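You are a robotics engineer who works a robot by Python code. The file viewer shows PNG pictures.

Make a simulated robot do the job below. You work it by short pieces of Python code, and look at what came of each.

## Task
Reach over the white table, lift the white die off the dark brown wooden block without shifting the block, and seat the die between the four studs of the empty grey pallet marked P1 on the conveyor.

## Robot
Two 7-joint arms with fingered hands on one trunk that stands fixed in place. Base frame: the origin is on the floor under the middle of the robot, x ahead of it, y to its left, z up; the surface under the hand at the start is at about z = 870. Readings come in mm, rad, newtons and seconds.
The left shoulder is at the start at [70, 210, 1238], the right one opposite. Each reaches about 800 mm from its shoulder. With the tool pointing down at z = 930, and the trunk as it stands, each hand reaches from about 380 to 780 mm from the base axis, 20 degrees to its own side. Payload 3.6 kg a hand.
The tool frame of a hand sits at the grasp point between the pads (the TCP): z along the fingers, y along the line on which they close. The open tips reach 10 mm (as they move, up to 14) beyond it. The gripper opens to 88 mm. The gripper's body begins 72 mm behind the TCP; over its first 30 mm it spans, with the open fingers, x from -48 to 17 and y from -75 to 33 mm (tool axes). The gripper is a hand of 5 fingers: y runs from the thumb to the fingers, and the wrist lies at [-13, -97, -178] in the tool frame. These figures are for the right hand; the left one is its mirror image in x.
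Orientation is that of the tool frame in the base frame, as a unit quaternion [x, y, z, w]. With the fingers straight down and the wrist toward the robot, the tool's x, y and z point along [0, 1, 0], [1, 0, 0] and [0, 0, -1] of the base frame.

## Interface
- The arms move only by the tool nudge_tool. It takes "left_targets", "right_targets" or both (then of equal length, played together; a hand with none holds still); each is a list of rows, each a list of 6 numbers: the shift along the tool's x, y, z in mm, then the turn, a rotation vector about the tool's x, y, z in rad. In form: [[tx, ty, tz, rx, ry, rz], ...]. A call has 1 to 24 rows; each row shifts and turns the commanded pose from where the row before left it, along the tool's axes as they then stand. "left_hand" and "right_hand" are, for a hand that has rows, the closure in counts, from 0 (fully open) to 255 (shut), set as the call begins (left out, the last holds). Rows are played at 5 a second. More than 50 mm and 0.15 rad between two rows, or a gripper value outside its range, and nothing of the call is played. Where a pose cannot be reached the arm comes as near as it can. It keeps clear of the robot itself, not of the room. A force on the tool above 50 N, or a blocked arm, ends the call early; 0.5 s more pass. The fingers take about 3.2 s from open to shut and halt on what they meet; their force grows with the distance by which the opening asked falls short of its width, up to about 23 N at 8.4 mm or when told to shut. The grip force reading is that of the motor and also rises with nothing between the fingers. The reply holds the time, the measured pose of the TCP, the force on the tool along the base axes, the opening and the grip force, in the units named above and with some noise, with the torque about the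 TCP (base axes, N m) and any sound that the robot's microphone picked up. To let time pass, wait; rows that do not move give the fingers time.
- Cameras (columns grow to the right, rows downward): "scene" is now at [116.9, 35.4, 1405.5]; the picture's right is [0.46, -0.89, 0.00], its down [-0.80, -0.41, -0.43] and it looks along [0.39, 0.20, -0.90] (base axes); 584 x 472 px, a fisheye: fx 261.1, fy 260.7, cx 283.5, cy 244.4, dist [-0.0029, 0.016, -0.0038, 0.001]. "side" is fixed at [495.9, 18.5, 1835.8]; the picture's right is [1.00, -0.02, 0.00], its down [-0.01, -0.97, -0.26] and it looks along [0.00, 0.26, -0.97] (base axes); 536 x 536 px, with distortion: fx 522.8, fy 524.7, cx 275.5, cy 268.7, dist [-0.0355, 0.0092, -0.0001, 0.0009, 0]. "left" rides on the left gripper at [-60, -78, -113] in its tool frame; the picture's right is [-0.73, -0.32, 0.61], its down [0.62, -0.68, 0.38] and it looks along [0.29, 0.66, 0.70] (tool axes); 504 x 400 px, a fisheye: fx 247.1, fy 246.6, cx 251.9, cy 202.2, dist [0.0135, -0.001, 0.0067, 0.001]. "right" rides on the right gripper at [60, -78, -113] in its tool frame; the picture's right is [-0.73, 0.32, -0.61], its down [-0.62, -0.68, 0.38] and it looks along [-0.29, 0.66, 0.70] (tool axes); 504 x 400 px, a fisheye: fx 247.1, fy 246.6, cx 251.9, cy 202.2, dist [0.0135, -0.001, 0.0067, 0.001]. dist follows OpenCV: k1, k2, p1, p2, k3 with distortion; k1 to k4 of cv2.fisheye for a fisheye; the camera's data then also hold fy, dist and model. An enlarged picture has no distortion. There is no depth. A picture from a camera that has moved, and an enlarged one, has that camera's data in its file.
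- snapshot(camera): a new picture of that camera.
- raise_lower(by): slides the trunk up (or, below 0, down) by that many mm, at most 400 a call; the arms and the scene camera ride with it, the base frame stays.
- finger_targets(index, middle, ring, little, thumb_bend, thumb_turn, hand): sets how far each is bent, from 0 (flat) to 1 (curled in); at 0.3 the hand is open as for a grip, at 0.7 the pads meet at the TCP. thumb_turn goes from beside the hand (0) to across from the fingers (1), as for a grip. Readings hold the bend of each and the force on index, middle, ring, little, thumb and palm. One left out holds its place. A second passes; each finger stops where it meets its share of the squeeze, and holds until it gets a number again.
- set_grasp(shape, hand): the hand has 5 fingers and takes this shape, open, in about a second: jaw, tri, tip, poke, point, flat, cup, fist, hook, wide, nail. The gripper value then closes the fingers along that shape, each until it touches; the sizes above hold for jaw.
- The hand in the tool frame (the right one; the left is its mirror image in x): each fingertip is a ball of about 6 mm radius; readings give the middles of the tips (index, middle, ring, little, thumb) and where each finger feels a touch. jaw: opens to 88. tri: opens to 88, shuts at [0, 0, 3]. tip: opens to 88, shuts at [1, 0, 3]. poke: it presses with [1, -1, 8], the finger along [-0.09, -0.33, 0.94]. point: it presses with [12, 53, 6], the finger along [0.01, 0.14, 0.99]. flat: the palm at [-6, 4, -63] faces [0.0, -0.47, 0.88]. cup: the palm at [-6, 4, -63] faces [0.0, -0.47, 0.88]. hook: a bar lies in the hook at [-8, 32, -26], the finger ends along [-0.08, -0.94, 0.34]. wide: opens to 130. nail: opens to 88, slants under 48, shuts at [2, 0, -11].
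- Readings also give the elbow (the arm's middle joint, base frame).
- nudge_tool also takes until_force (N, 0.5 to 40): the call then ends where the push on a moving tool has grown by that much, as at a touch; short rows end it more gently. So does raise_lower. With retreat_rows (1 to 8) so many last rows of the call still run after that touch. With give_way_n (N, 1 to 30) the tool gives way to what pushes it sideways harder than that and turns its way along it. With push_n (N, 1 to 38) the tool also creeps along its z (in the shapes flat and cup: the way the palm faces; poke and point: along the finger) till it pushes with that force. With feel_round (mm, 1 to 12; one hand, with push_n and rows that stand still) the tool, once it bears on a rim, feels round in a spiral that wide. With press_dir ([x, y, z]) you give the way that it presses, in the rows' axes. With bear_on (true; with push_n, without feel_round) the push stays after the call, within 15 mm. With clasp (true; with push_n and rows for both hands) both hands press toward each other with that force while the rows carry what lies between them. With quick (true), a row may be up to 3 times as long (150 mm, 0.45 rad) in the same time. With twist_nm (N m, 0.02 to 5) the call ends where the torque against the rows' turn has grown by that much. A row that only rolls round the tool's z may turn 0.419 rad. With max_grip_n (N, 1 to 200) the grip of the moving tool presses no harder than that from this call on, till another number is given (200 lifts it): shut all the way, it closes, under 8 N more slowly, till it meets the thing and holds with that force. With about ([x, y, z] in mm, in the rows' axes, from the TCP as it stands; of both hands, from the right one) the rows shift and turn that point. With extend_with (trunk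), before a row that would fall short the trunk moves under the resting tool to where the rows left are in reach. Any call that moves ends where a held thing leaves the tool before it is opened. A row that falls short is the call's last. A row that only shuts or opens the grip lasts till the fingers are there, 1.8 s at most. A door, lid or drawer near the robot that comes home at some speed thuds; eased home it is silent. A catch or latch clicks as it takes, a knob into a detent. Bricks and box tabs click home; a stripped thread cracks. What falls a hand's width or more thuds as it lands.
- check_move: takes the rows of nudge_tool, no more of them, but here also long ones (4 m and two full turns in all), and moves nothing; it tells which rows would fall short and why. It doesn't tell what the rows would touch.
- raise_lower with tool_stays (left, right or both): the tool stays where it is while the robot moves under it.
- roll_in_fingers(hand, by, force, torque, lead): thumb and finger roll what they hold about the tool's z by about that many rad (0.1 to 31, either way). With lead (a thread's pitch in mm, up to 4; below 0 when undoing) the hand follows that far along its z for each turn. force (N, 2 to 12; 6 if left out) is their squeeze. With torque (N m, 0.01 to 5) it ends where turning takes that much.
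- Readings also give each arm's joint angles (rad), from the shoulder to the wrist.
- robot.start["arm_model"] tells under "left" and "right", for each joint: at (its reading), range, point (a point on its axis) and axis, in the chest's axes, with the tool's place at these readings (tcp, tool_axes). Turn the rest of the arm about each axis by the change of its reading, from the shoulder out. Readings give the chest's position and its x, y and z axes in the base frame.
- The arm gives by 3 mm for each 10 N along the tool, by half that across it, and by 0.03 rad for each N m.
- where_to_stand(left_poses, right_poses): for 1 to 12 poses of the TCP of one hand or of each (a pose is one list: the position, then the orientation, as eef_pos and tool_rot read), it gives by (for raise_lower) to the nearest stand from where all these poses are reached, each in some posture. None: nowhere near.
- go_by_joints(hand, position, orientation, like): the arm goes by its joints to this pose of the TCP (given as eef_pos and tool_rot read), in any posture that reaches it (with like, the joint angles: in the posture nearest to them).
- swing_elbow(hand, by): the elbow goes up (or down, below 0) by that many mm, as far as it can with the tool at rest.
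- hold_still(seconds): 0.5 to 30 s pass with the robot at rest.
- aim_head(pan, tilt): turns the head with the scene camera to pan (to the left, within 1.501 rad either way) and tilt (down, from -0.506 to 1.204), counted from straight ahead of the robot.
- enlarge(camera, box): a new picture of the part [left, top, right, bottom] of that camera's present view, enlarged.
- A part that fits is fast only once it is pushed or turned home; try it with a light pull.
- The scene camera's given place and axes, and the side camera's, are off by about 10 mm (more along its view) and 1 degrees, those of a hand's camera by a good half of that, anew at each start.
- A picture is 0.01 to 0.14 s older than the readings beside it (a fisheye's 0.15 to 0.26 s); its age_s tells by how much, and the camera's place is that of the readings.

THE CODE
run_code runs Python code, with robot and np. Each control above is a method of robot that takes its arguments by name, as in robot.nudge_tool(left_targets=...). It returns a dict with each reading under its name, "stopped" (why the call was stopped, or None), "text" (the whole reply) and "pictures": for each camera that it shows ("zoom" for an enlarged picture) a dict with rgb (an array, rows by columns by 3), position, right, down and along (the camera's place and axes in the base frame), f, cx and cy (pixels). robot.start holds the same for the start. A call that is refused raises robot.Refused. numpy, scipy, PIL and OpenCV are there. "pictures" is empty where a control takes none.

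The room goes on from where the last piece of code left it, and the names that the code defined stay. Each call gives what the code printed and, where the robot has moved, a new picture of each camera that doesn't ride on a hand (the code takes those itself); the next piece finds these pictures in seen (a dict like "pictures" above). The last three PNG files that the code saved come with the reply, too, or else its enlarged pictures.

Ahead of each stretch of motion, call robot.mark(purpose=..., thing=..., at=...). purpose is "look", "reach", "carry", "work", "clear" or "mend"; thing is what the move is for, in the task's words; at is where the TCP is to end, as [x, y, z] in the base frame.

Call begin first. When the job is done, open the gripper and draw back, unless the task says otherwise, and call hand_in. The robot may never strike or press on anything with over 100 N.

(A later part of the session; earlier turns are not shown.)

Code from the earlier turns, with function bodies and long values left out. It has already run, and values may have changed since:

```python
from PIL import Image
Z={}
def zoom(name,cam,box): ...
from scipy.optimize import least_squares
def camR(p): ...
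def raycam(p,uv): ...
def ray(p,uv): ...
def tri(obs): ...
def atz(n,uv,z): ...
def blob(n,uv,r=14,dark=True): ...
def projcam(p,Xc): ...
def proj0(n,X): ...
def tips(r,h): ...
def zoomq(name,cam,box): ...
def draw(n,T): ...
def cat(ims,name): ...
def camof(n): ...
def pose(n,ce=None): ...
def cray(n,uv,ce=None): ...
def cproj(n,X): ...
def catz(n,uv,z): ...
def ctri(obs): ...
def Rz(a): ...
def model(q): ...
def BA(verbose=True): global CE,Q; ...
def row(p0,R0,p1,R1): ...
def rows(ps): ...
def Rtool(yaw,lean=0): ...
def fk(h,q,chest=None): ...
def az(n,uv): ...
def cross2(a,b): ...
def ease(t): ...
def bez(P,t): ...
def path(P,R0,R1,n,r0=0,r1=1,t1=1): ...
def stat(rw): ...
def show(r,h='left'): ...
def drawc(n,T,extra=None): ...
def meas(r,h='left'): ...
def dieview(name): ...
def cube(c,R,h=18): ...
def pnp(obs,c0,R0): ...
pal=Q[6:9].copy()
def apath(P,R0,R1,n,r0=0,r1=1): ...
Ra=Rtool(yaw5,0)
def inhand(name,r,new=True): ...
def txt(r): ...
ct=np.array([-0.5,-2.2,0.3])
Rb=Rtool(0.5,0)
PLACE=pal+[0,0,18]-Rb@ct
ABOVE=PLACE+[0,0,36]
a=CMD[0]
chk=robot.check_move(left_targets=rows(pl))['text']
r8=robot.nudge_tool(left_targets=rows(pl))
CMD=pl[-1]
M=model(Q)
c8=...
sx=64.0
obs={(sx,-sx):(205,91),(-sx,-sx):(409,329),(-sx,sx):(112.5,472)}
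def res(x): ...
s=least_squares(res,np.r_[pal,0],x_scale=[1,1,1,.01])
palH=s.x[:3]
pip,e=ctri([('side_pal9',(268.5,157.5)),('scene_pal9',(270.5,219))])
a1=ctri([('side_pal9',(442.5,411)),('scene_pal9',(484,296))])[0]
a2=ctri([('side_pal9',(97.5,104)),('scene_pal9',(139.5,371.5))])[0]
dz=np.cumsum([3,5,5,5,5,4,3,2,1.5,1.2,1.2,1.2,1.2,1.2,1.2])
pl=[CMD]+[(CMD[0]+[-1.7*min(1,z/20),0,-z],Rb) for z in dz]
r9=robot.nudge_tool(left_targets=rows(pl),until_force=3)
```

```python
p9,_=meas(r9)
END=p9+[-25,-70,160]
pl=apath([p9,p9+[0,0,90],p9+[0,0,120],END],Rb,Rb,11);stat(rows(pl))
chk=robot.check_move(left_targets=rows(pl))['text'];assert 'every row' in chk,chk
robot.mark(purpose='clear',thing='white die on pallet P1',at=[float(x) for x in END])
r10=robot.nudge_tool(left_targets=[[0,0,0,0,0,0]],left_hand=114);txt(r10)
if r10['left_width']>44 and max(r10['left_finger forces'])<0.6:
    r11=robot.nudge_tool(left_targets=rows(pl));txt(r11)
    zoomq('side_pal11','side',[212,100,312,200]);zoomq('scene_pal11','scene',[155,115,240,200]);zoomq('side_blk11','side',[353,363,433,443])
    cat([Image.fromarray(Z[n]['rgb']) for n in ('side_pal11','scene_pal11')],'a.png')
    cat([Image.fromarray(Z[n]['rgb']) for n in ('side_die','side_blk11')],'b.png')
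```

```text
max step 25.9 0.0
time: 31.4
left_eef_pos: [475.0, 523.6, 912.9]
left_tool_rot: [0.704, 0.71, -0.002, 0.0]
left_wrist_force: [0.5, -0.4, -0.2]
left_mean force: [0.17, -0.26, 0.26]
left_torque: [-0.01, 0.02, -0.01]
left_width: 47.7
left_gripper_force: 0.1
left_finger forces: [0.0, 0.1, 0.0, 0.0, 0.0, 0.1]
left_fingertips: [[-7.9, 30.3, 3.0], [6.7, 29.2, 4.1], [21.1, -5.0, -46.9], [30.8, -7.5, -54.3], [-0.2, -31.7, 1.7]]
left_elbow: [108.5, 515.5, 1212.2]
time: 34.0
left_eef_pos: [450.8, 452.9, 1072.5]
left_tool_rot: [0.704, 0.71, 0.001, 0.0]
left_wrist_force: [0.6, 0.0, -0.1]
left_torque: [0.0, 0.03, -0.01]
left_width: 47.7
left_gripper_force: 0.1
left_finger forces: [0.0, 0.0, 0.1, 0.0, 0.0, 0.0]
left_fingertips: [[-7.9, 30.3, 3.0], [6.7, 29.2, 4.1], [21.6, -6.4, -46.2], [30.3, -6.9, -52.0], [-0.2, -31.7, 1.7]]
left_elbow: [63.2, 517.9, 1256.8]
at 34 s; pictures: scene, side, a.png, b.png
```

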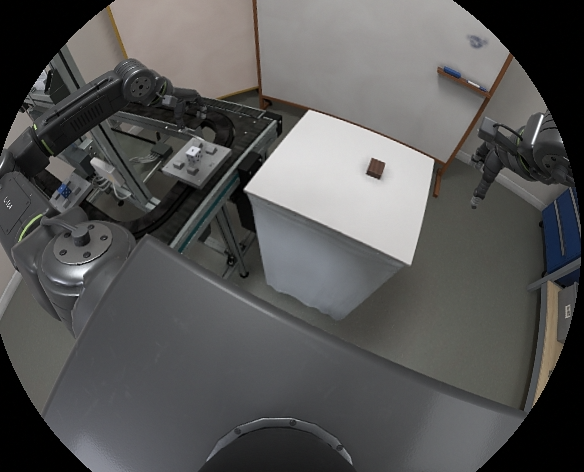

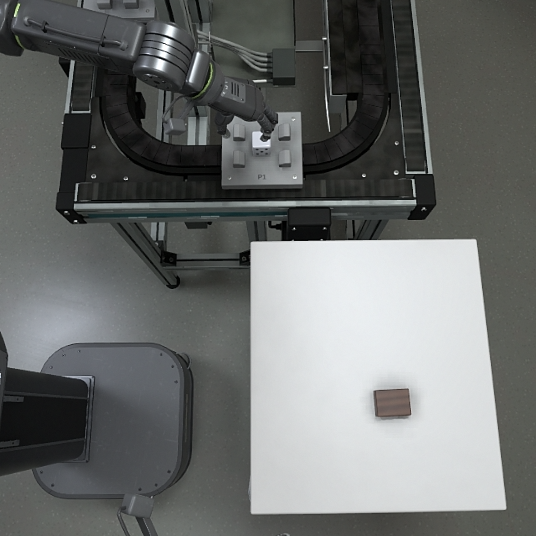

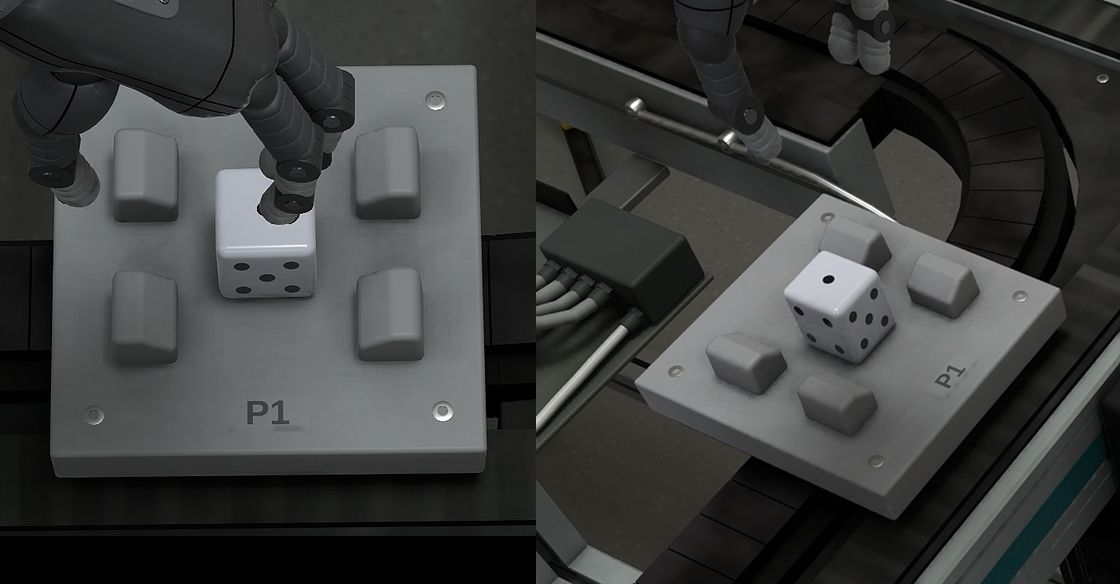

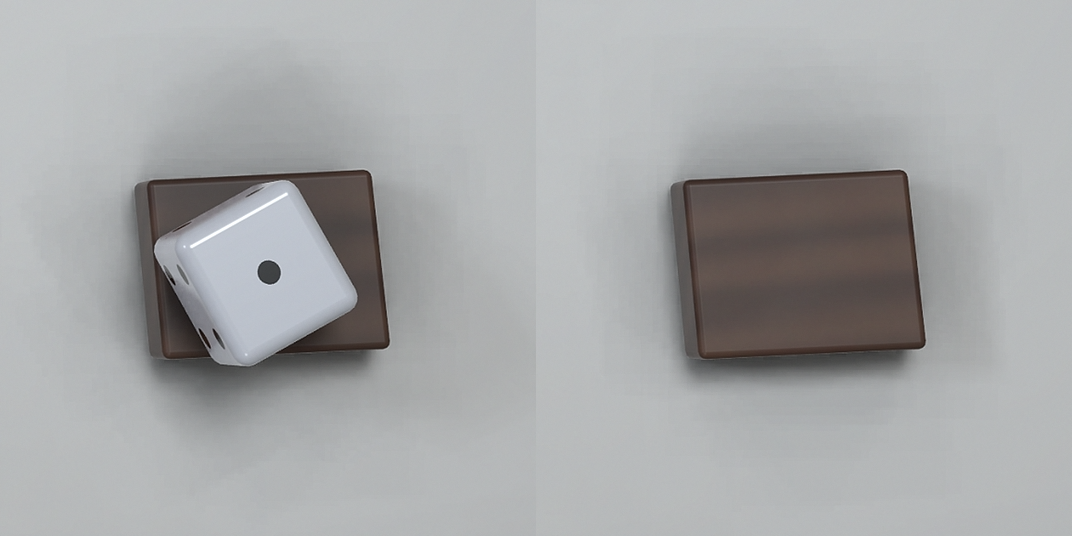

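Request:
hand_in()

```text
Handed in.
```

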